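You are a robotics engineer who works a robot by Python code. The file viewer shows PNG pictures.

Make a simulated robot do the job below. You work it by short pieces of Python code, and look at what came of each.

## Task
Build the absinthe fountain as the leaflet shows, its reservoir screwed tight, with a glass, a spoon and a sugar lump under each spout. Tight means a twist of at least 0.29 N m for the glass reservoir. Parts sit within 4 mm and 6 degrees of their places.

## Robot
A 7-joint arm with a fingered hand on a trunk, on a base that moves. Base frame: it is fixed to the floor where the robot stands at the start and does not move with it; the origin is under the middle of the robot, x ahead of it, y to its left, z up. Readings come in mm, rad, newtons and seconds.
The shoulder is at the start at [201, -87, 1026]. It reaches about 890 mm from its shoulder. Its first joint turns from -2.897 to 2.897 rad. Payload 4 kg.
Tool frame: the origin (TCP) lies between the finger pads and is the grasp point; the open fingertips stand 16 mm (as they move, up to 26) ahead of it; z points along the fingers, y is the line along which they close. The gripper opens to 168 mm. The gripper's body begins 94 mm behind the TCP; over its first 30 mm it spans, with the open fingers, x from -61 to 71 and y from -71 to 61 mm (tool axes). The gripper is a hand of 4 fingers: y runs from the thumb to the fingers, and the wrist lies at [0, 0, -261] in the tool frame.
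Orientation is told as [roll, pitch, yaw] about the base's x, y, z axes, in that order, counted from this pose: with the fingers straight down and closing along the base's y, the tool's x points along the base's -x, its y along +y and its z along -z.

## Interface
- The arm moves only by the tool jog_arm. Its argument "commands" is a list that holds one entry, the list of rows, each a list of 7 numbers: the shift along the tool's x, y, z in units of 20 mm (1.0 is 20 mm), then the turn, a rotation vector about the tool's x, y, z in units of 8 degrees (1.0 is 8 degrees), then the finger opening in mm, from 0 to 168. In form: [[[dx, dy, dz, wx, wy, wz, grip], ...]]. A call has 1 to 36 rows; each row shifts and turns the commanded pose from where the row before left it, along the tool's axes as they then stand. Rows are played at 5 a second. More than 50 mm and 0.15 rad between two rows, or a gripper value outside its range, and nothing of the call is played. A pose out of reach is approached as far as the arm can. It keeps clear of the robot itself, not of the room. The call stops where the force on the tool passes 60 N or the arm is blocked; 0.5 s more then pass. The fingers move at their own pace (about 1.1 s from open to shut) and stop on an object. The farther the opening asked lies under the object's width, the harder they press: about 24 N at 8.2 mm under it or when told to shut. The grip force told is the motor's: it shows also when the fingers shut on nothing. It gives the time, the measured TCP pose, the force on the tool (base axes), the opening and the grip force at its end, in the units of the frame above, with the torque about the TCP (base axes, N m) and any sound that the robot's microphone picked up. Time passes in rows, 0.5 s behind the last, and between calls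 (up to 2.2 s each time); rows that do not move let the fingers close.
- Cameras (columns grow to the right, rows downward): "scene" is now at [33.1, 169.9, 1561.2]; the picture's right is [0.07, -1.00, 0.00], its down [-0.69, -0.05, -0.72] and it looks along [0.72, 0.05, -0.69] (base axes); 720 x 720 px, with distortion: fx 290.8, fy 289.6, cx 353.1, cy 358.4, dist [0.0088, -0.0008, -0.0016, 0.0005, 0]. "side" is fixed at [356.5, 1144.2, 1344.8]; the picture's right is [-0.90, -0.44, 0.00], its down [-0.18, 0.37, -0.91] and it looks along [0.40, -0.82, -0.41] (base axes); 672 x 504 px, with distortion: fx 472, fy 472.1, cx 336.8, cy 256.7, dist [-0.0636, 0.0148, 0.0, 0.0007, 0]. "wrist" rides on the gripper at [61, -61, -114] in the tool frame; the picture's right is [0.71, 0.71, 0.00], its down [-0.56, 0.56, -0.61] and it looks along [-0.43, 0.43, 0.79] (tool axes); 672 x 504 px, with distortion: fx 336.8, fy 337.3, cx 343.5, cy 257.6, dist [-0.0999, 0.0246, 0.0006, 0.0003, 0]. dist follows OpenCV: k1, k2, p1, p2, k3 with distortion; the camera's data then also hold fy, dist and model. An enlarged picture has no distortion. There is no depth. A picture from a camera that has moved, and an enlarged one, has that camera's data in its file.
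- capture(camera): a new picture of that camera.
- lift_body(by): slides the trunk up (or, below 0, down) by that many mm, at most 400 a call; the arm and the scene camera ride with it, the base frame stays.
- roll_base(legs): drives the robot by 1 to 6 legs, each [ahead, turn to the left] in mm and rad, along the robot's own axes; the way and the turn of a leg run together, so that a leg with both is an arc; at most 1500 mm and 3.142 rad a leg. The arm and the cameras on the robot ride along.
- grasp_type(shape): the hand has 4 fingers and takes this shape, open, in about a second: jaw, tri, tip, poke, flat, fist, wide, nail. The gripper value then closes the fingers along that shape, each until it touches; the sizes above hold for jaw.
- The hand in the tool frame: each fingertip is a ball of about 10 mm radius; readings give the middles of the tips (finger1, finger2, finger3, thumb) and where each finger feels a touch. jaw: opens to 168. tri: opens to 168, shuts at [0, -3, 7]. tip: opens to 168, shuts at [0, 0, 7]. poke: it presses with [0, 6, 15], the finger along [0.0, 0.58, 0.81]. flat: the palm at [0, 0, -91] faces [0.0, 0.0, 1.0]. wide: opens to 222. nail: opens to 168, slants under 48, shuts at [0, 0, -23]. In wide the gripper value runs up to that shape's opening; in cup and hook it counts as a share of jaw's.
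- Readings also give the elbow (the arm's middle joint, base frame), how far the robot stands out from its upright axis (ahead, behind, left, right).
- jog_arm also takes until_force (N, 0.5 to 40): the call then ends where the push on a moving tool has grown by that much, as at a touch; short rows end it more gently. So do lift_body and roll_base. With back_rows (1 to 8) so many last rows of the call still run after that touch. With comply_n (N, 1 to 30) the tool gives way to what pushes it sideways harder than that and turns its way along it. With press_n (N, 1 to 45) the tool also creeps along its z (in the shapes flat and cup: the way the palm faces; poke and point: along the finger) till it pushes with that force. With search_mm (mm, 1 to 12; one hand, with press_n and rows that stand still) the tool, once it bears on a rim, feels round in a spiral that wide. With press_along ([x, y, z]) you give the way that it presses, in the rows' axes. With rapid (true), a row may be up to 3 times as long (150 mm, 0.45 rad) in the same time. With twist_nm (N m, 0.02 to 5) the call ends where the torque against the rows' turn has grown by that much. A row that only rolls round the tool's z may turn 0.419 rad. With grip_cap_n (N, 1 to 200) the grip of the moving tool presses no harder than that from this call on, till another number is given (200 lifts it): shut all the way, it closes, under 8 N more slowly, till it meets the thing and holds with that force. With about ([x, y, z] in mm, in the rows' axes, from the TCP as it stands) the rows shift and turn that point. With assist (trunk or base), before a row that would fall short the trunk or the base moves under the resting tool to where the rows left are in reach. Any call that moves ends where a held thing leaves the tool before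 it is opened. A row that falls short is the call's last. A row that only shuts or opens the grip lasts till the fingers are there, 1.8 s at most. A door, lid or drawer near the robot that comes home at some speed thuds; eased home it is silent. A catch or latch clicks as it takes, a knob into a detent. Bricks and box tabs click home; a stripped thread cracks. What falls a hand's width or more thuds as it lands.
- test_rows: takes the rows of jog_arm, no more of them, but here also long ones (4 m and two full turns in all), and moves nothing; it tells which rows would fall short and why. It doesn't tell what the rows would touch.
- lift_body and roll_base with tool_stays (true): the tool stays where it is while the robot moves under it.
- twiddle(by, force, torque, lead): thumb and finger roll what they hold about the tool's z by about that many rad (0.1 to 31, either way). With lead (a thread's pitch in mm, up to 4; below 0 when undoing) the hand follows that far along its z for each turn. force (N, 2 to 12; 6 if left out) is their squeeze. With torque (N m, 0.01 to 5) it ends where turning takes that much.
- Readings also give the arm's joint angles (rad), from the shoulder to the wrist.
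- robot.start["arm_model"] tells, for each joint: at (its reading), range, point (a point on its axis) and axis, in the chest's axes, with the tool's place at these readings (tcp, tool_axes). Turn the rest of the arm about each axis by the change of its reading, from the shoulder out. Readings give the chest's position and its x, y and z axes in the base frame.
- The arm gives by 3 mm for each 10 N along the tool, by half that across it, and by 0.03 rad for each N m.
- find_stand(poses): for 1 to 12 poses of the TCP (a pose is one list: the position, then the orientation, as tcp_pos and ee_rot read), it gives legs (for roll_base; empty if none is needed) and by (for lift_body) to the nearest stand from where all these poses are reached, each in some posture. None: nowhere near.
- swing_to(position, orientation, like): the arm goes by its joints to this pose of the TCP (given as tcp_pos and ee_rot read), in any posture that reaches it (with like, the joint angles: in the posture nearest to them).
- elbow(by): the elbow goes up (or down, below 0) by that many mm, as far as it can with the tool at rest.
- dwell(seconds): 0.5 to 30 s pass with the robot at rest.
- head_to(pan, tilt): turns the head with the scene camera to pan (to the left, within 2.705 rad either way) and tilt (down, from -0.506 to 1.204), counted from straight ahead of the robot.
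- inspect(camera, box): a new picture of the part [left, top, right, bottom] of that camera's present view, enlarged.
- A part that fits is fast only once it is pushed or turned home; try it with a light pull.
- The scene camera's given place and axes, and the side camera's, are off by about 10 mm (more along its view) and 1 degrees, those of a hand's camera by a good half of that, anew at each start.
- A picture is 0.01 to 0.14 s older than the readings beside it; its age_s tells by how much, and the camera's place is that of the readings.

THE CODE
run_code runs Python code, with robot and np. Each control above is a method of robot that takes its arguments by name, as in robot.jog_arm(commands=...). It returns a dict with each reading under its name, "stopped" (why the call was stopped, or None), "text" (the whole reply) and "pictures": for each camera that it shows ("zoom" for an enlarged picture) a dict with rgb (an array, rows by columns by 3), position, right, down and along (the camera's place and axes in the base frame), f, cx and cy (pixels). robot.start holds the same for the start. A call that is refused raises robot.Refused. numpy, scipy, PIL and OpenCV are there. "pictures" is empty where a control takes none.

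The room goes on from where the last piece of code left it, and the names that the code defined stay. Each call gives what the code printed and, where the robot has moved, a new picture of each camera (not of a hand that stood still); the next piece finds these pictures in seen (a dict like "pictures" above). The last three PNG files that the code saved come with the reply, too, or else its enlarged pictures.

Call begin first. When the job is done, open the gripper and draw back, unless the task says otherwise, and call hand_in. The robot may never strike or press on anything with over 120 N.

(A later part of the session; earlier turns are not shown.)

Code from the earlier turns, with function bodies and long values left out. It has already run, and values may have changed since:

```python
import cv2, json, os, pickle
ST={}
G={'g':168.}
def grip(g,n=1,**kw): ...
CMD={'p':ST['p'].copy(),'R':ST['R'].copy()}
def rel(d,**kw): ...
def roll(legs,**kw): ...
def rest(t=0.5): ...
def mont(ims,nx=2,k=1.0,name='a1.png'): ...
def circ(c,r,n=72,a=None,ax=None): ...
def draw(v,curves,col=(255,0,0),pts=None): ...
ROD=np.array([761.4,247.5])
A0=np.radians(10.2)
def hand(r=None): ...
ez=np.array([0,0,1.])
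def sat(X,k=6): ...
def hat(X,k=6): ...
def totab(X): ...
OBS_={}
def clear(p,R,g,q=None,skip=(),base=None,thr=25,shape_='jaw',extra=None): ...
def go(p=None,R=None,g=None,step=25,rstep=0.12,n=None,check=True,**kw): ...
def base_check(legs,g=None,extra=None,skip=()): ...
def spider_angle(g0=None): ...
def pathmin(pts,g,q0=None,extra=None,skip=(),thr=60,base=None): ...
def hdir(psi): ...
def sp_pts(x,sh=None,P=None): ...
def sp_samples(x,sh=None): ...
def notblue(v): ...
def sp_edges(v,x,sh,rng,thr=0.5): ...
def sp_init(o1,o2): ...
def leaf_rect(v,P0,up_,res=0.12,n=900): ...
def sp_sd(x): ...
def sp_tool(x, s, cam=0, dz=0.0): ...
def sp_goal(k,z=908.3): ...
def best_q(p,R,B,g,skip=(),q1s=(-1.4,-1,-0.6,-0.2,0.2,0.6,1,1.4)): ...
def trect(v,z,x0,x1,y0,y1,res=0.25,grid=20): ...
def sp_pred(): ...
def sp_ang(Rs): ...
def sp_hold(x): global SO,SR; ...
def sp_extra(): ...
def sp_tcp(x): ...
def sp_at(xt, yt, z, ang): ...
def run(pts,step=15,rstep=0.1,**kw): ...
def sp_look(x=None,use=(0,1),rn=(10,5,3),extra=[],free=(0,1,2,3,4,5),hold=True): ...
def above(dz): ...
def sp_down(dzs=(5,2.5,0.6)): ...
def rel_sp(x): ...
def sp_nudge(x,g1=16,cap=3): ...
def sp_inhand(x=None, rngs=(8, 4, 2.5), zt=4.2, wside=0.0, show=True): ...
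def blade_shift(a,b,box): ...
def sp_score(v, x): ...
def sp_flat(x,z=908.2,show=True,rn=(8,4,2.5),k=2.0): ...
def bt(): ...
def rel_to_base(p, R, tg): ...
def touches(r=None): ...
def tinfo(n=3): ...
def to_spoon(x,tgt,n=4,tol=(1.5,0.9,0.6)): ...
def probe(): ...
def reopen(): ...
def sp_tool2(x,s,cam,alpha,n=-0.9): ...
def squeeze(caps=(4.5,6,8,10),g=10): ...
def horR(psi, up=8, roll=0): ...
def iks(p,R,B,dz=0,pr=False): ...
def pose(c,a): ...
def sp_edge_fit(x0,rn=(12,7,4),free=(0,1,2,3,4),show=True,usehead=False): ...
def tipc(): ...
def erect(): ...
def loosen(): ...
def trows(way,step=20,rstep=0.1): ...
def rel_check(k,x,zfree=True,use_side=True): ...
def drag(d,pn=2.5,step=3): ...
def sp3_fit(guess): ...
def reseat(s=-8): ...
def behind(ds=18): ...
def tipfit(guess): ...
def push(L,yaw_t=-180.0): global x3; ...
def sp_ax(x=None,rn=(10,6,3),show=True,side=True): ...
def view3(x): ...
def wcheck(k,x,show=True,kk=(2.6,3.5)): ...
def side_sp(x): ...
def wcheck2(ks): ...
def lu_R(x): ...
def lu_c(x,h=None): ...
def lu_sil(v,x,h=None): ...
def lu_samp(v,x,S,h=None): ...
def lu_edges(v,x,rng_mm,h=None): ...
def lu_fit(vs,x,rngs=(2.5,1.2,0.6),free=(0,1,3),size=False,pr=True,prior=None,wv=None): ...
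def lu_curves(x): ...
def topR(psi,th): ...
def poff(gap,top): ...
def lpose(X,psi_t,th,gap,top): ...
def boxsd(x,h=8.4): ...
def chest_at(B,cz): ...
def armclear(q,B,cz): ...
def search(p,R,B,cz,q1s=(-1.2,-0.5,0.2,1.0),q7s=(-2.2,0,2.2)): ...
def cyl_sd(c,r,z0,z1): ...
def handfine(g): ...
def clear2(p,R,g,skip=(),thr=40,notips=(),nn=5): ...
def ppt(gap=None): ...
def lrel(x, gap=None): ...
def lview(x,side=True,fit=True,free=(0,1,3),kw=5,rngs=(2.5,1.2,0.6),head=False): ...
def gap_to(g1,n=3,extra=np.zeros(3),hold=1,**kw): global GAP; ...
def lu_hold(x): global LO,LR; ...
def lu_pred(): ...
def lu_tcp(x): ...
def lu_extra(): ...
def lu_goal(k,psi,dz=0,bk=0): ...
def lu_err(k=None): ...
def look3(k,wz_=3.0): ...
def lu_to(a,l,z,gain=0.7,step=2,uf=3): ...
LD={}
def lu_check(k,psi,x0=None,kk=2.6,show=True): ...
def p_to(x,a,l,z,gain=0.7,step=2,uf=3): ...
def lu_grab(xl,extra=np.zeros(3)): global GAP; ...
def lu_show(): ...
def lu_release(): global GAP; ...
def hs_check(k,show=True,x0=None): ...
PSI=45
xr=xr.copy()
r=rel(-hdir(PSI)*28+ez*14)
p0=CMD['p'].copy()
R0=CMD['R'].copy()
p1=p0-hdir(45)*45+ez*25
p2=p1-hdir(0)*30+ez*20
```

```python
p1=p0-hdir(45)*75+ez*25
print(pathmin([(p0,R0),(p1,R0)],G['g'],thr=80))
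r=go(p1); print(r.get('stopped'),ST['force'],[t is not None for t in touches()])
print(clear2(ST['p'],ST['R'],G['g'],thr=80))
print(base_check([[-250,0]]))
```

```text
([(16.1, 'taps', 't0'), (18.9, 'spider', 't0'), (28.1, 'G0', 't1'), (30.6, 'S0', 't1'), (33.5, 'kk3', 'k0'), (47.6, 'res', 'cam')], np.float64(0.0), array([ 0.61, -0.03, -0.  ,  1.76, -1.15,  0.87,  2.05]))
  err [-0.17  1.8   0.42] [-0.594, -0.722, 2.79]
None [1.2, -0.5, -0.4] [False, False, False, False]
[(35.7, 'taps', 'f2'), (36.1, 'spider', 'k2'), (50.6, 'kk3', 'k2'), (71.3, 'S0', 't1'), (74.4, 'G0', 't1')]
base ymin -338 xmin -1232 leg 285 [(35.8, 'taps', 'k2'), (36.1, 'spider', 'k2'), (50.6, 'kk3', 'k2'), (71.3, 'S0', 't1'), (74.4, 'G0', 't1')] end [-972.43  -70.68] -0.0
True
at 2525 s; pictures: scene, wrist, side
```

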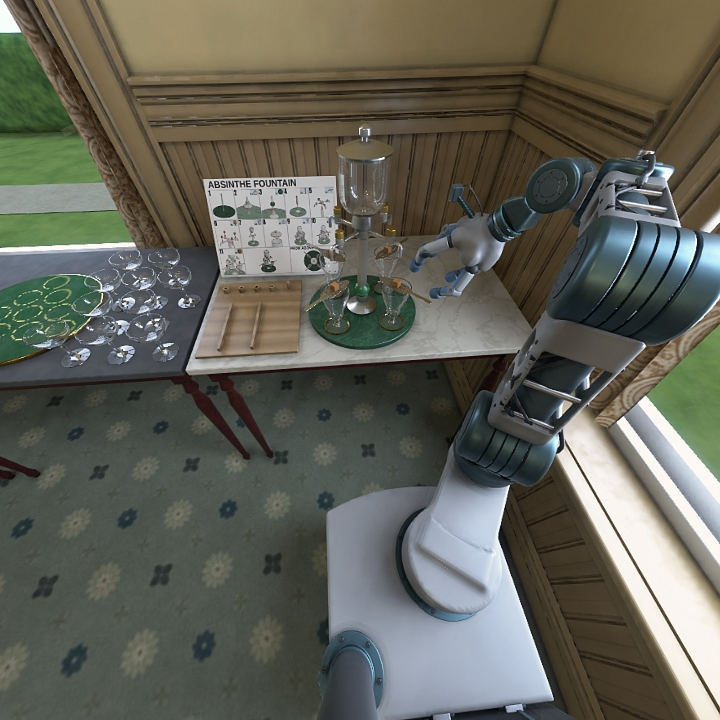

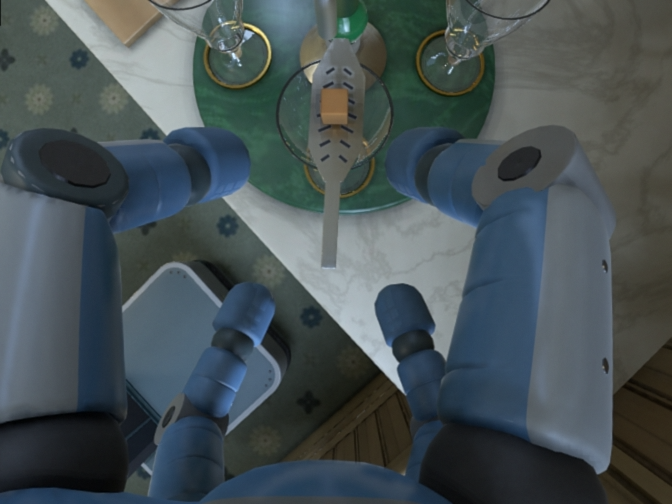

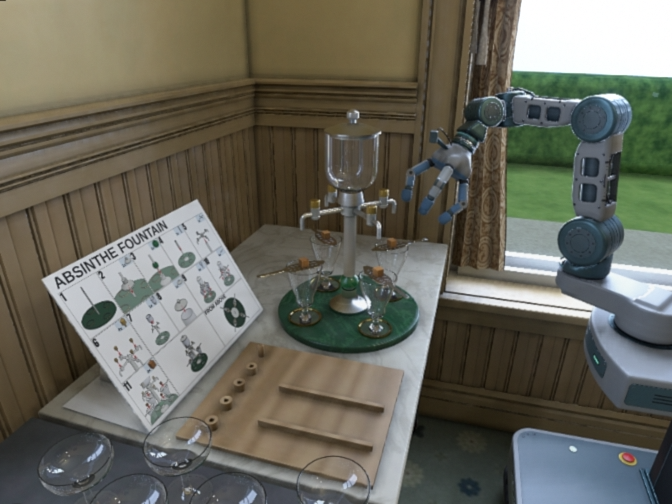

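```python
for k in range(4):
    try: hs_check(k,show=False)
    except Exception as ex: print(k,'fail',ex)
print('spider',spider_angle())
from PIL import Image
a=robot.inspect(camera='scene',box=[198,170,342,284])['pictures']['zoom']['rgb']
Image.fromarray(a).resize((int(a.shape[1]*2),int(a.shape[0]*2)),Image.LANCZOS).save('leaf.png')
b=robot.inspect(camera='side',box=[240,100,450,355])['pictures']['zoom']['rgb']
Image.fromarray(b).resize((int(b.shape[1]*2),int(b.shape[0]*2)),Image.LANCZOS).save('sidez.png')
c=robot.inspect(camera='scene',box=[285,115,445,355])['pictures']['zoom']['rgb']
Image.fromarray(c).resize((int(c.shape[1]*2),int(c.shape[0]*2)),Image.LANCZOS).save('headz.png')
```

```text
0 head spoon [-2.8  2.7 -0.1] yaw -0.7 | rim [-1.2  0.7  0. ] | ring [-1.8  2.   0. ]
0 side spoon [-0.5  1.  -0.1] yaw -0.6 | rim [ 0.4 -0.8  0. ] | ring [1.9 1.4 0. ]
0 both spoon [-0.7  1.1 -0.1] yaw -0.5 | rim [-0.4 -0.5  0.5] | ring [-0.5 -0.2  2. ]
1 head spoon [ 3.1  1.5 -0.1] yaw -1.7 | rim [1.8 0.5 0. ] | ring [1.3 1.3 0. ]
1 side spoon [ 1.2  1.1 -0.1] yaw -0.2 | rim [0.5 0.  0. ] | ring [ 0.7 -0.1  0. ]
1 both spoon [ 1.   0.9 -0.1] yaw -1.2 | rim [1.  0.2 0.2] | ring [0.1 0.5 0.6]
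2 head spoon [ 0.3  0.7 -0.1] yaw 0.5 | rim [0.4 1.2 0. ] | ring [-0.3 -3.5  0. ]
2 side spoon [ 0.9  0.3 -0.1] yaw 0.4 | rim [-0.3  1.7  0. ] | ring [-0.6 -1.1  0. ]
2 both spoon [0.9 0.7 0.1] yaw 0.5 | rim [0.  1.7 0.2] | ring [-0.9 -1.9 -0.5]
3 head spoon [-1.9 -0.3 -0.1] yaw -1.1 | rim [-1.9 -0.7  0. ] | ring [-1.4 -1.8  0. ]
3 side spoon [-0.8  1.7 -0.1] yaw -0.8 | rim [-1.1  1.6  0. ] | ring [-1.3  1.1  0. ]
3 both spoon [-0.2  0.8  1.1] yaw -1.0 | rim [-0.3  0.5  0.9] | ring [ 0.2 -0.3  1.6]
spider (-3.9, 76)
at 2525 s; pictures: leaf.png, sidez.png, headz.png
```

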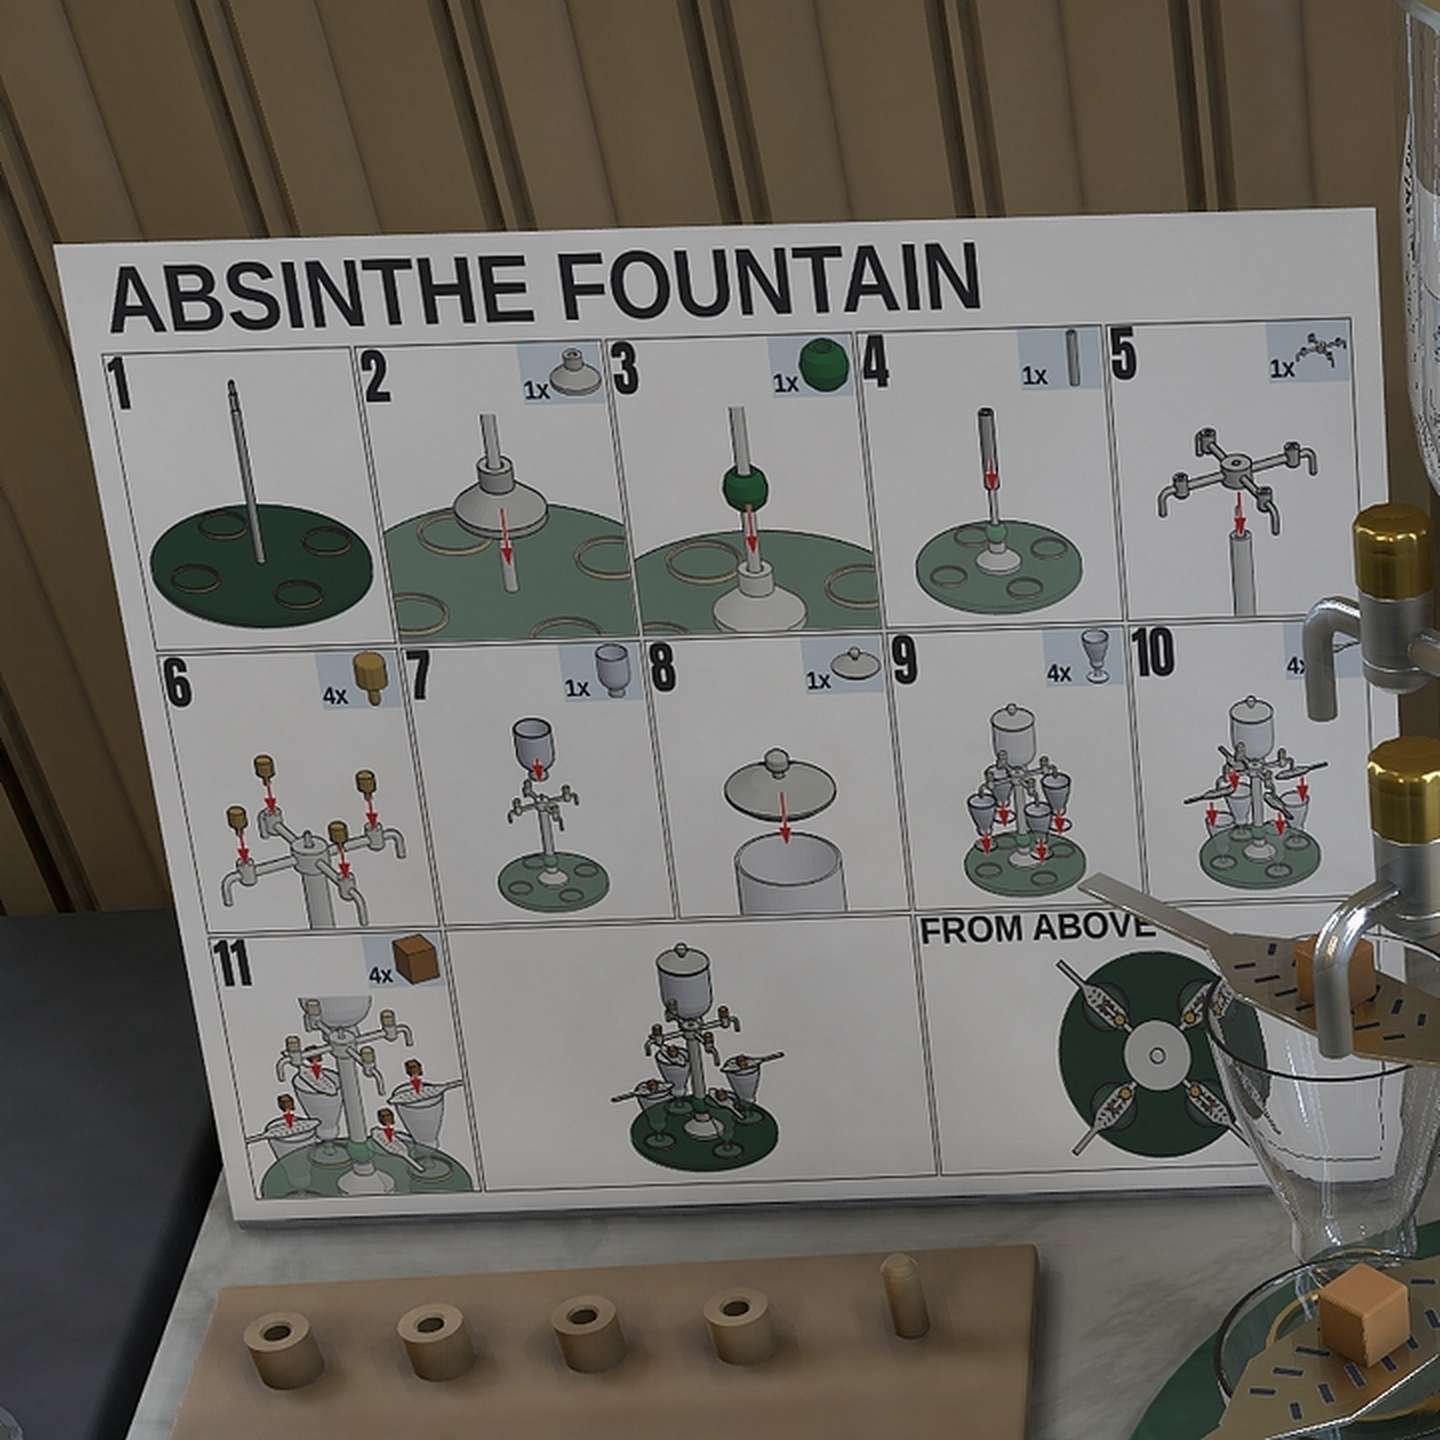

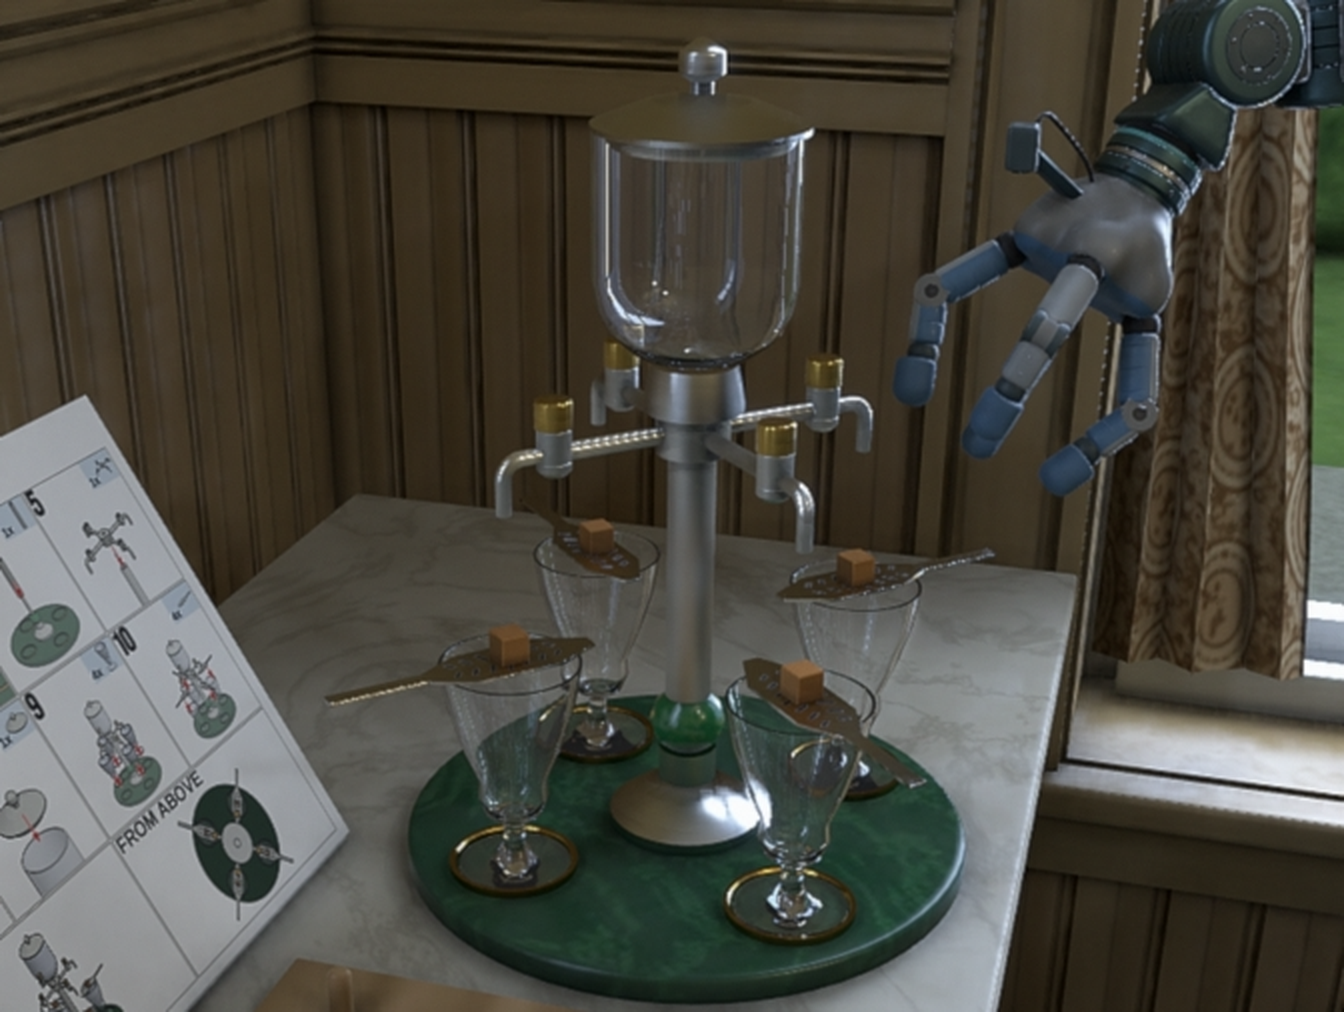

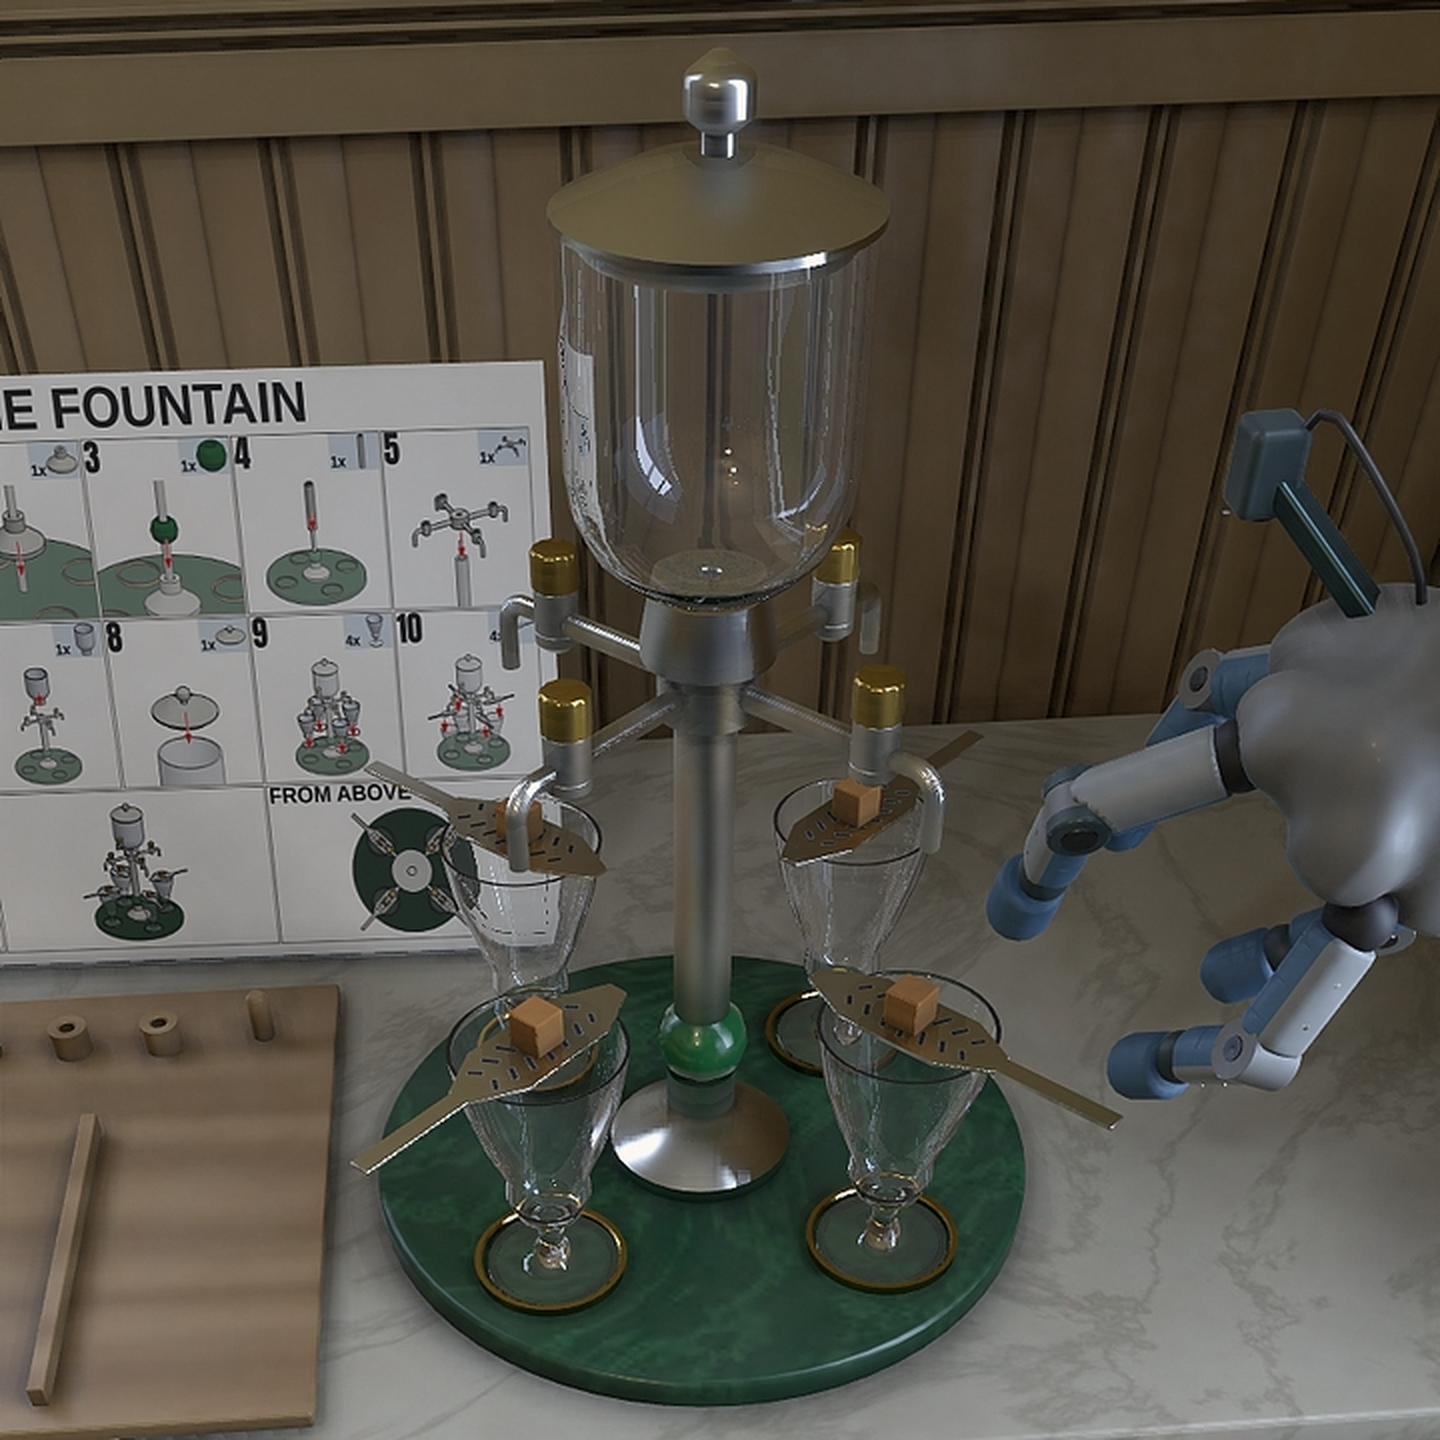

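```python
def tapcurves(da):
    cv_=[]
    for k in range(4):
        a=A0+np.radians(-135+90*k+da); c=np.array([ROD[0]+85*np.cos(a),ROD[1]+85*np.sin(a),0]); s=np.array([ROD[0]+115*np.cos(a),ROD[1]+115*np.sin(a),0])
        cv_+= [circ(c+ez*1054,9.5),circ(c+ez*1038,9.5),circ(s+ez*992,4)]
    return cv_
vs=sat([*ROD,1025],4.2); vh=hat([*ROD,1025],6)
mont([draw(vs,tapcurves(0))],1,2.2,'a.png')
mont([draw(vh,tapcurves(0))],1,2.0,'b.png')
```

```text
at 2525 s; pictures: a.png, b.png
```

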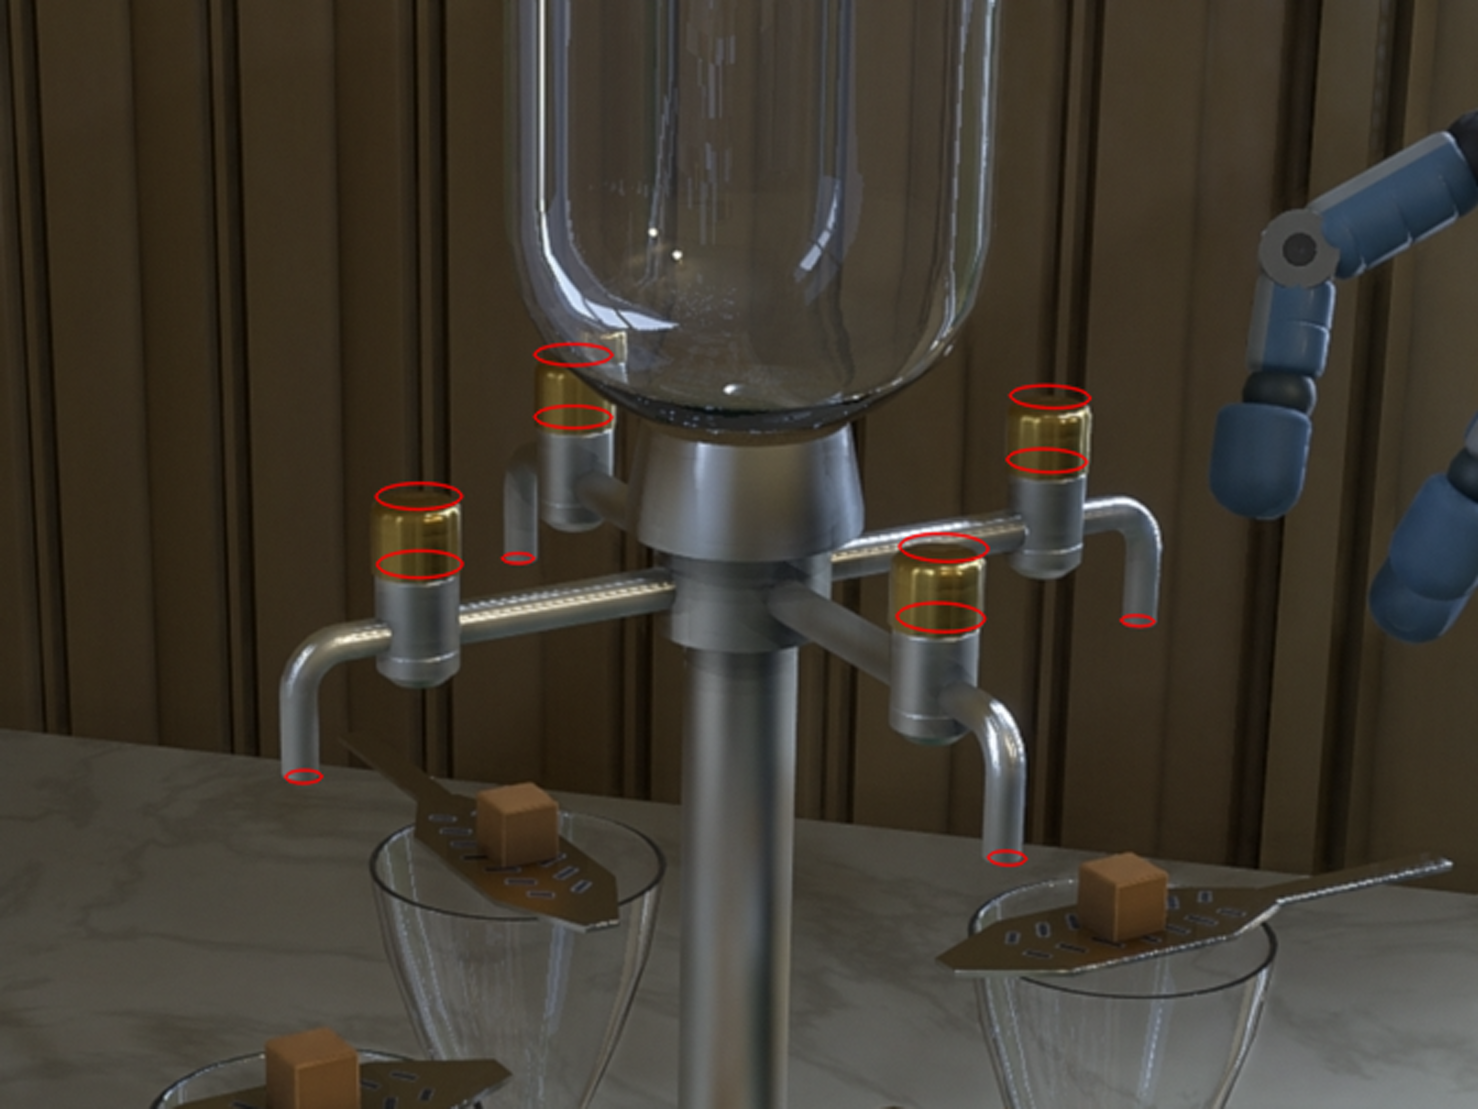

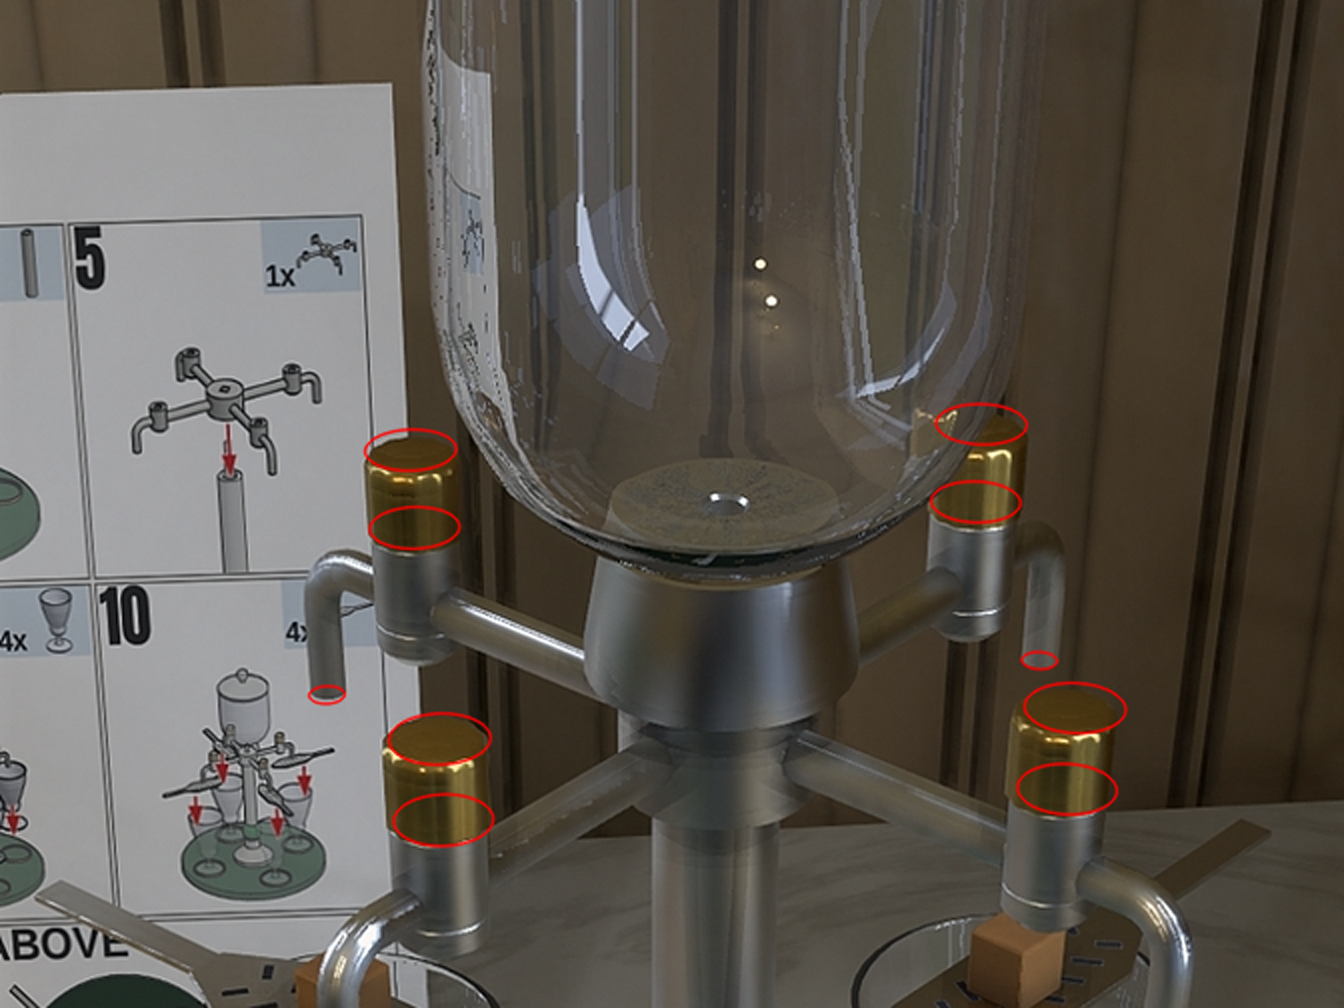

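```python
va=hat([*ROD,1195],6); vb=sat([*ROD,1195],6); vc=hat([*ROD,820],6); vd=sat([*ROD,820],6)
mont([draw(va,[])[100:604,24:],draw(vb,[]),draw(vc,[])[100:604,24:],draw(vd,[])],2,1.4,'m.png')
if base_check([[-250,0]]):
    r=roll([[-250,0]])
    print(ST['force'])
    c_=clear(ST['p'],ST['R'],168,ST['joint angles'],thr=150); print(c_)
    if all(d>40 for d,_,_ in c_):
        grip(168,8,grip_cap_n=200); hand()
print(totab(ST['p']))
```

```text
base ymin -338 xmin -1232 leg 285 [(35.8, 'taps', 'k2'), (36.1, 'spider', 'k2'), (50.6, 'kk3', 'k2'), (71.3, 'S0', 't1'), (74.4, 'G0', 't1')] end [-972.43  -70.68] -0.0
base [-184.0, 2.7, 0.187]
[0.0, -0.2, -0.5]
[]
w 167.3 gf 0.1 tips [[93.9, 0.4, 6.4], [0.7, 92.4, 7.2], [-92.9, -0.2, 6.8], [-0.6, -94.1, 5.7]] touch []
[-399.87 -149.35  994.1 ]
at 2530 s; pictures: scene, wrist, side, m.png
```

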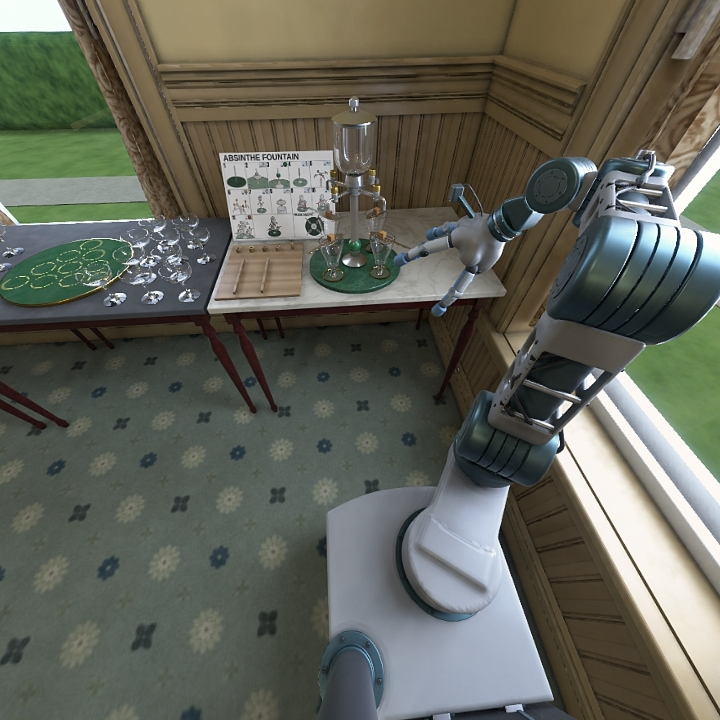

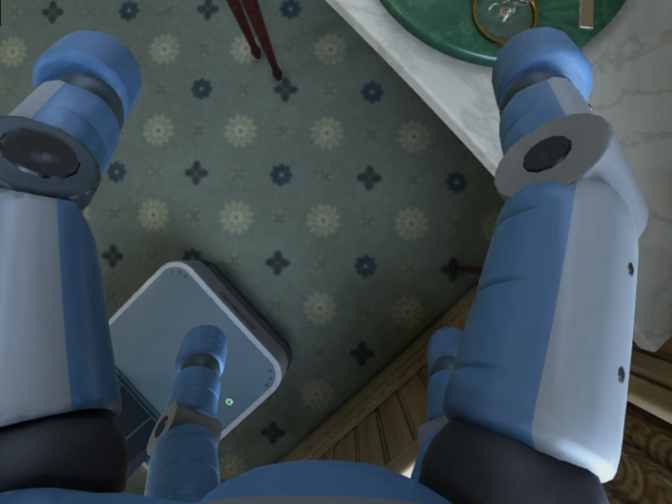

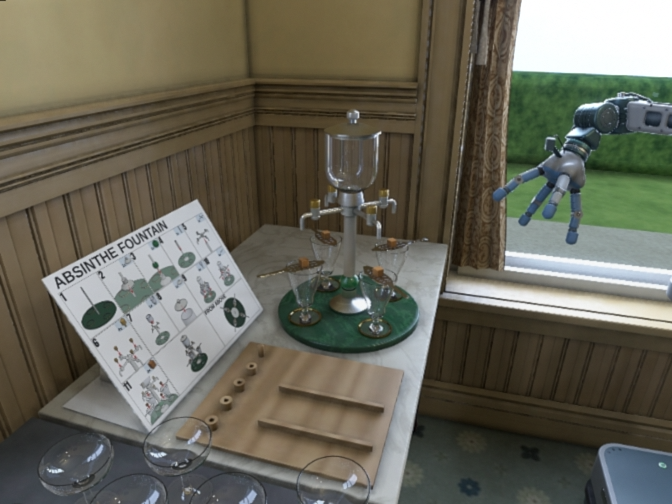

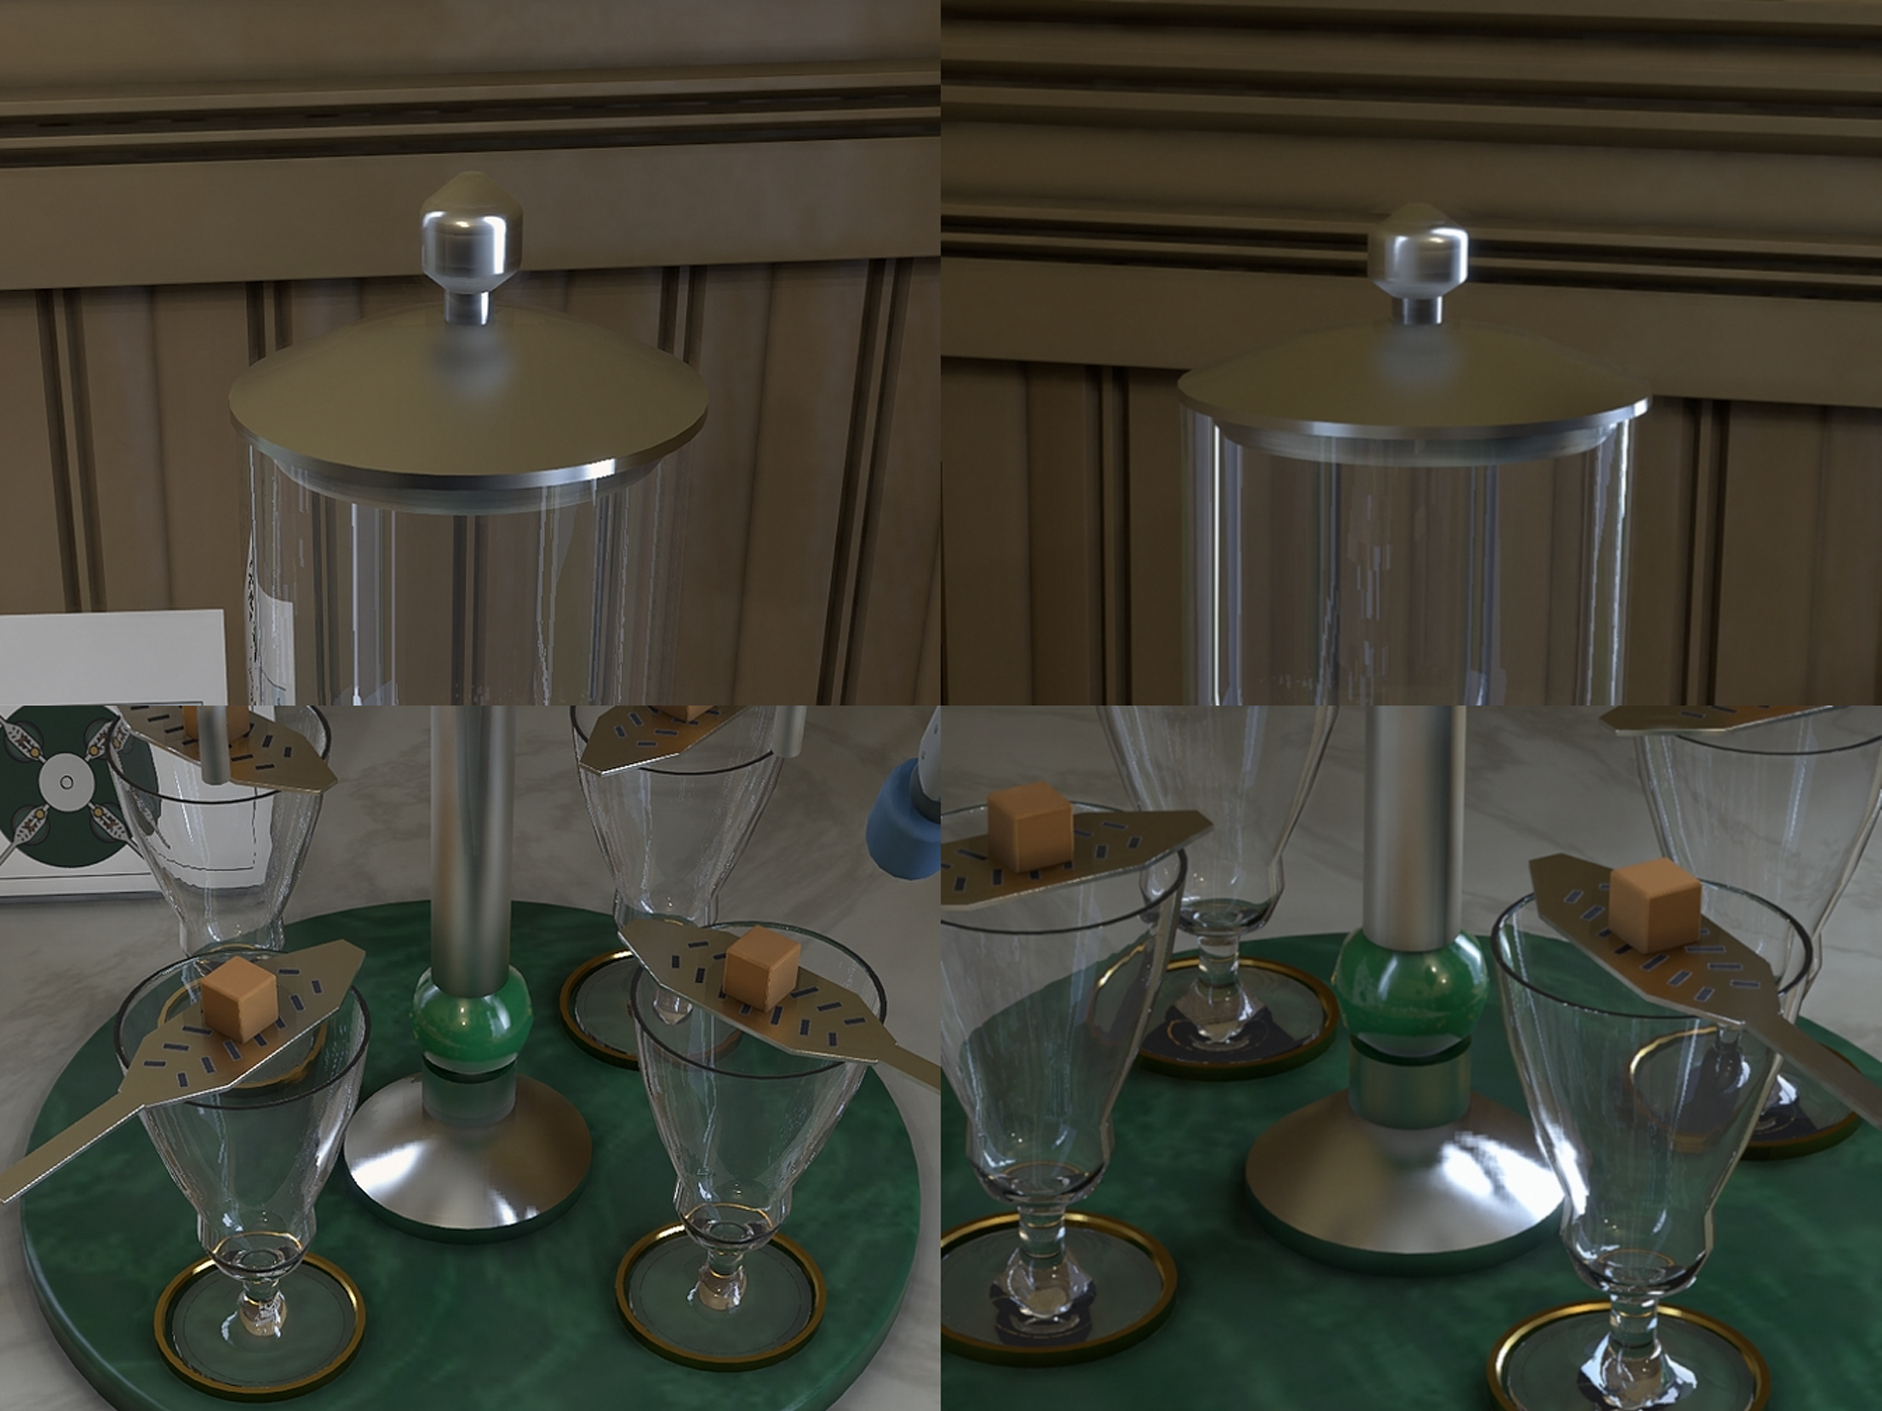

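```python
v1=sat([*ROD,915],4.2)
r=rest(10)
v2=sat([*ROD,915],4.2)
d=np.abs(cv2.GaussianBlur(v1['rgb'].astype(np.float32),(0,0),2)-cv2.GaussianBlur(v2['rgb'].astype(np.float32),(0,0),2))
print('max diff',d.max(),'mean',d.mean())
cv_=[]
for k in range(4):
    cv_+=lu_curves(lu_goal(k,45+90*k))+[sp_pts(sp_goal(k))]
mont([draw(v2,cv_)],1,2.4,'m.png')
```

```text
max diff 2.3755646 mean 0.2876542
at 2540 s; pictures: scene, wrist, side, m.png
```

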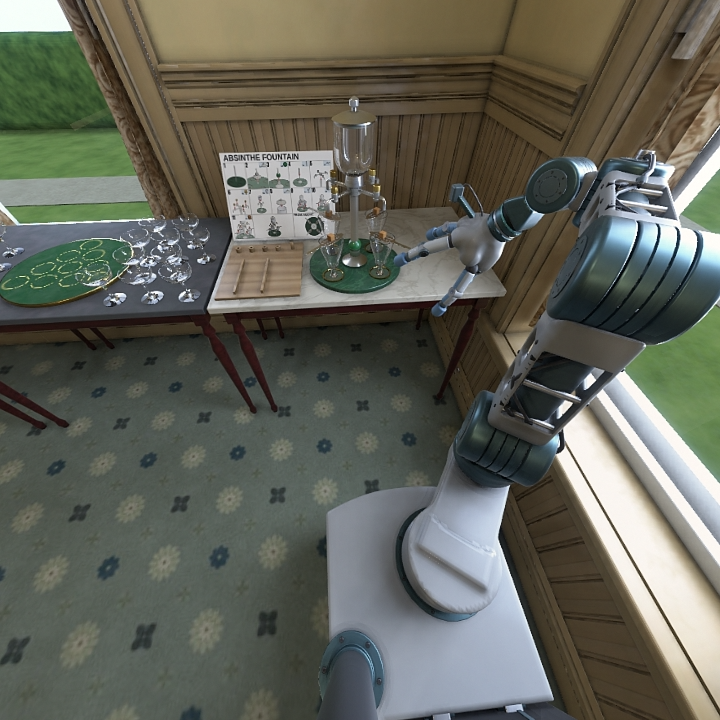

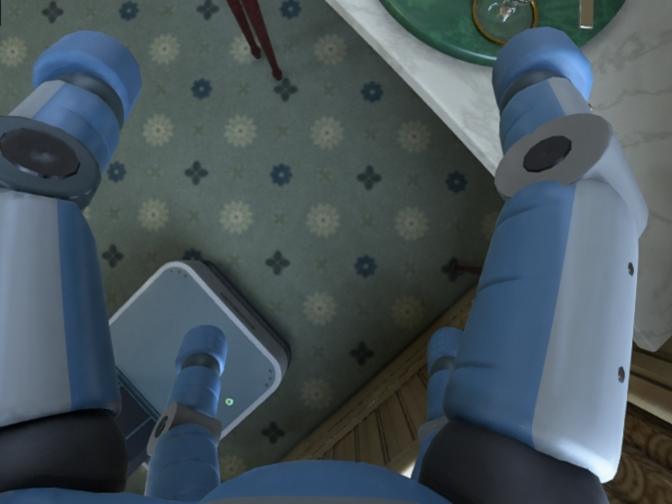

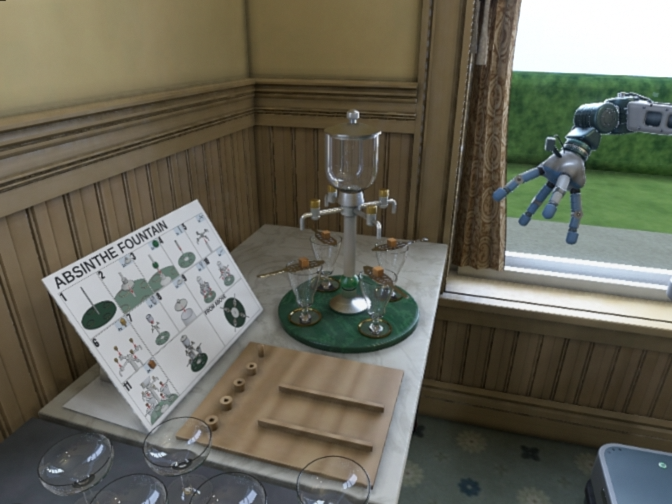

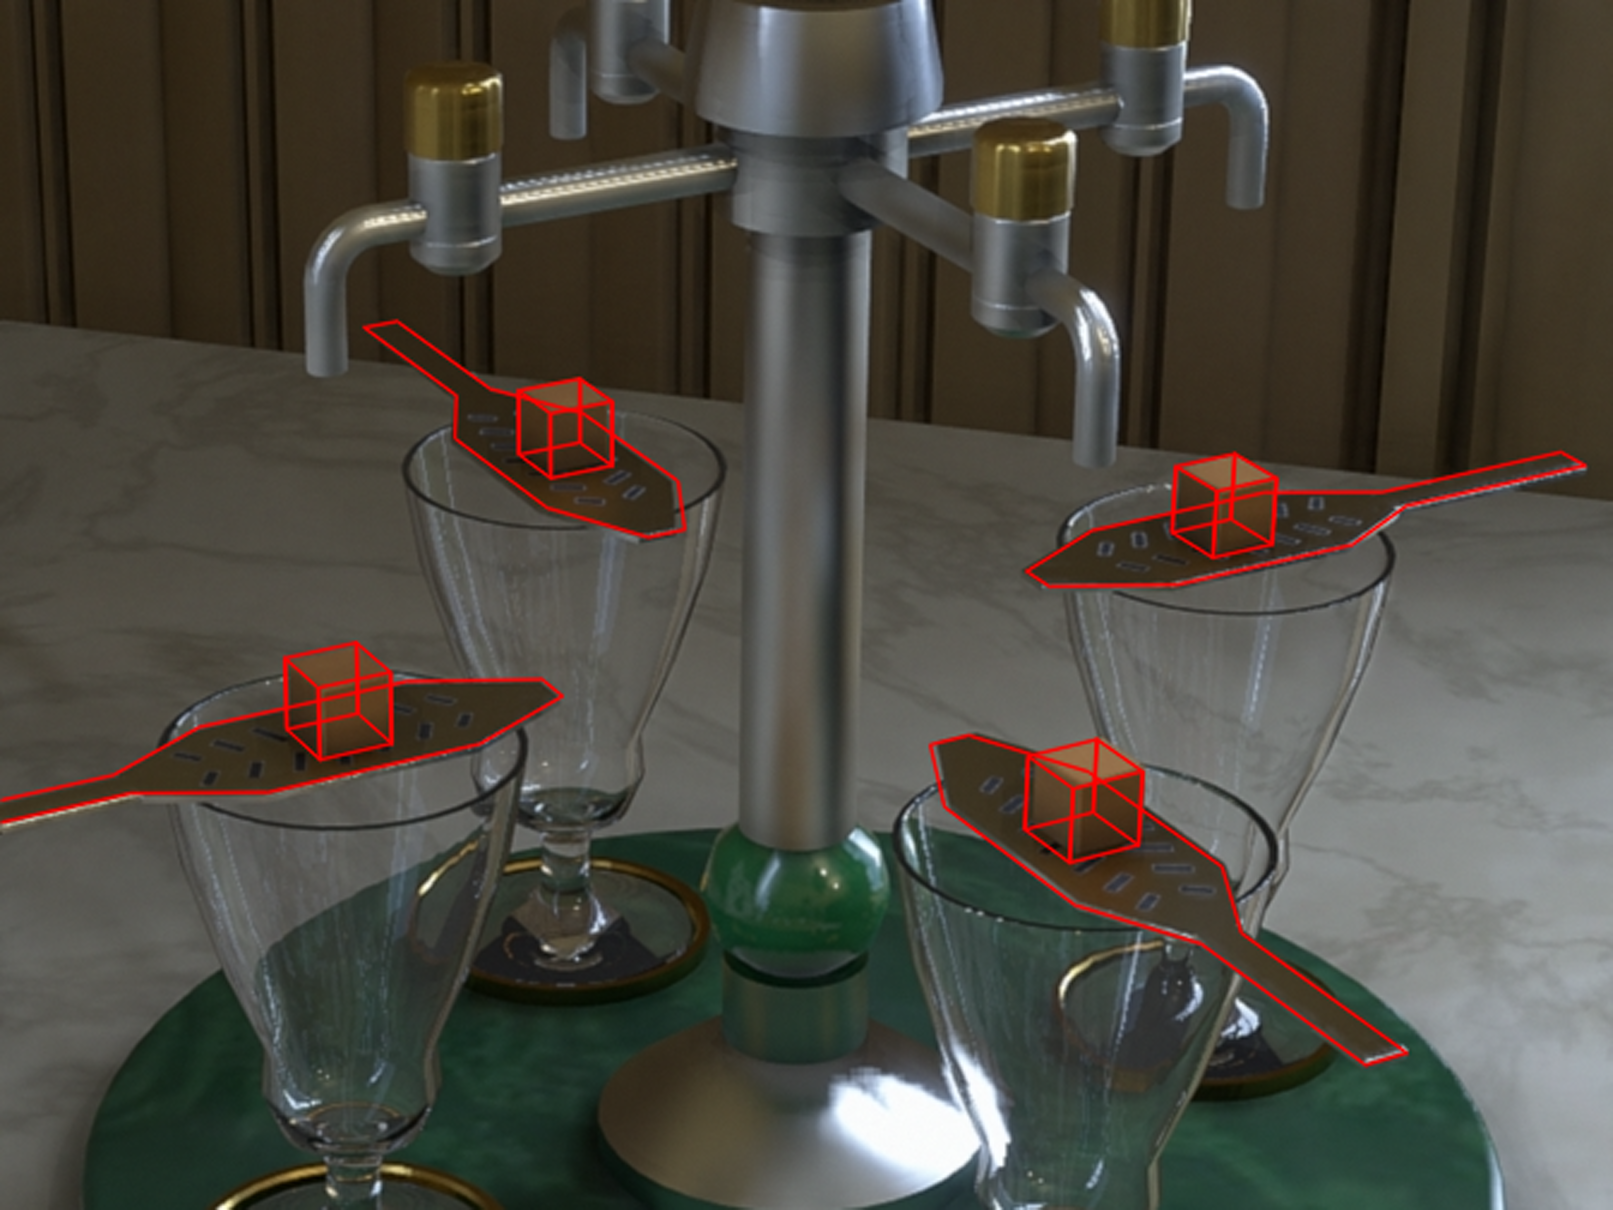

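Request:
hand_in()

```text
Handed in.
```

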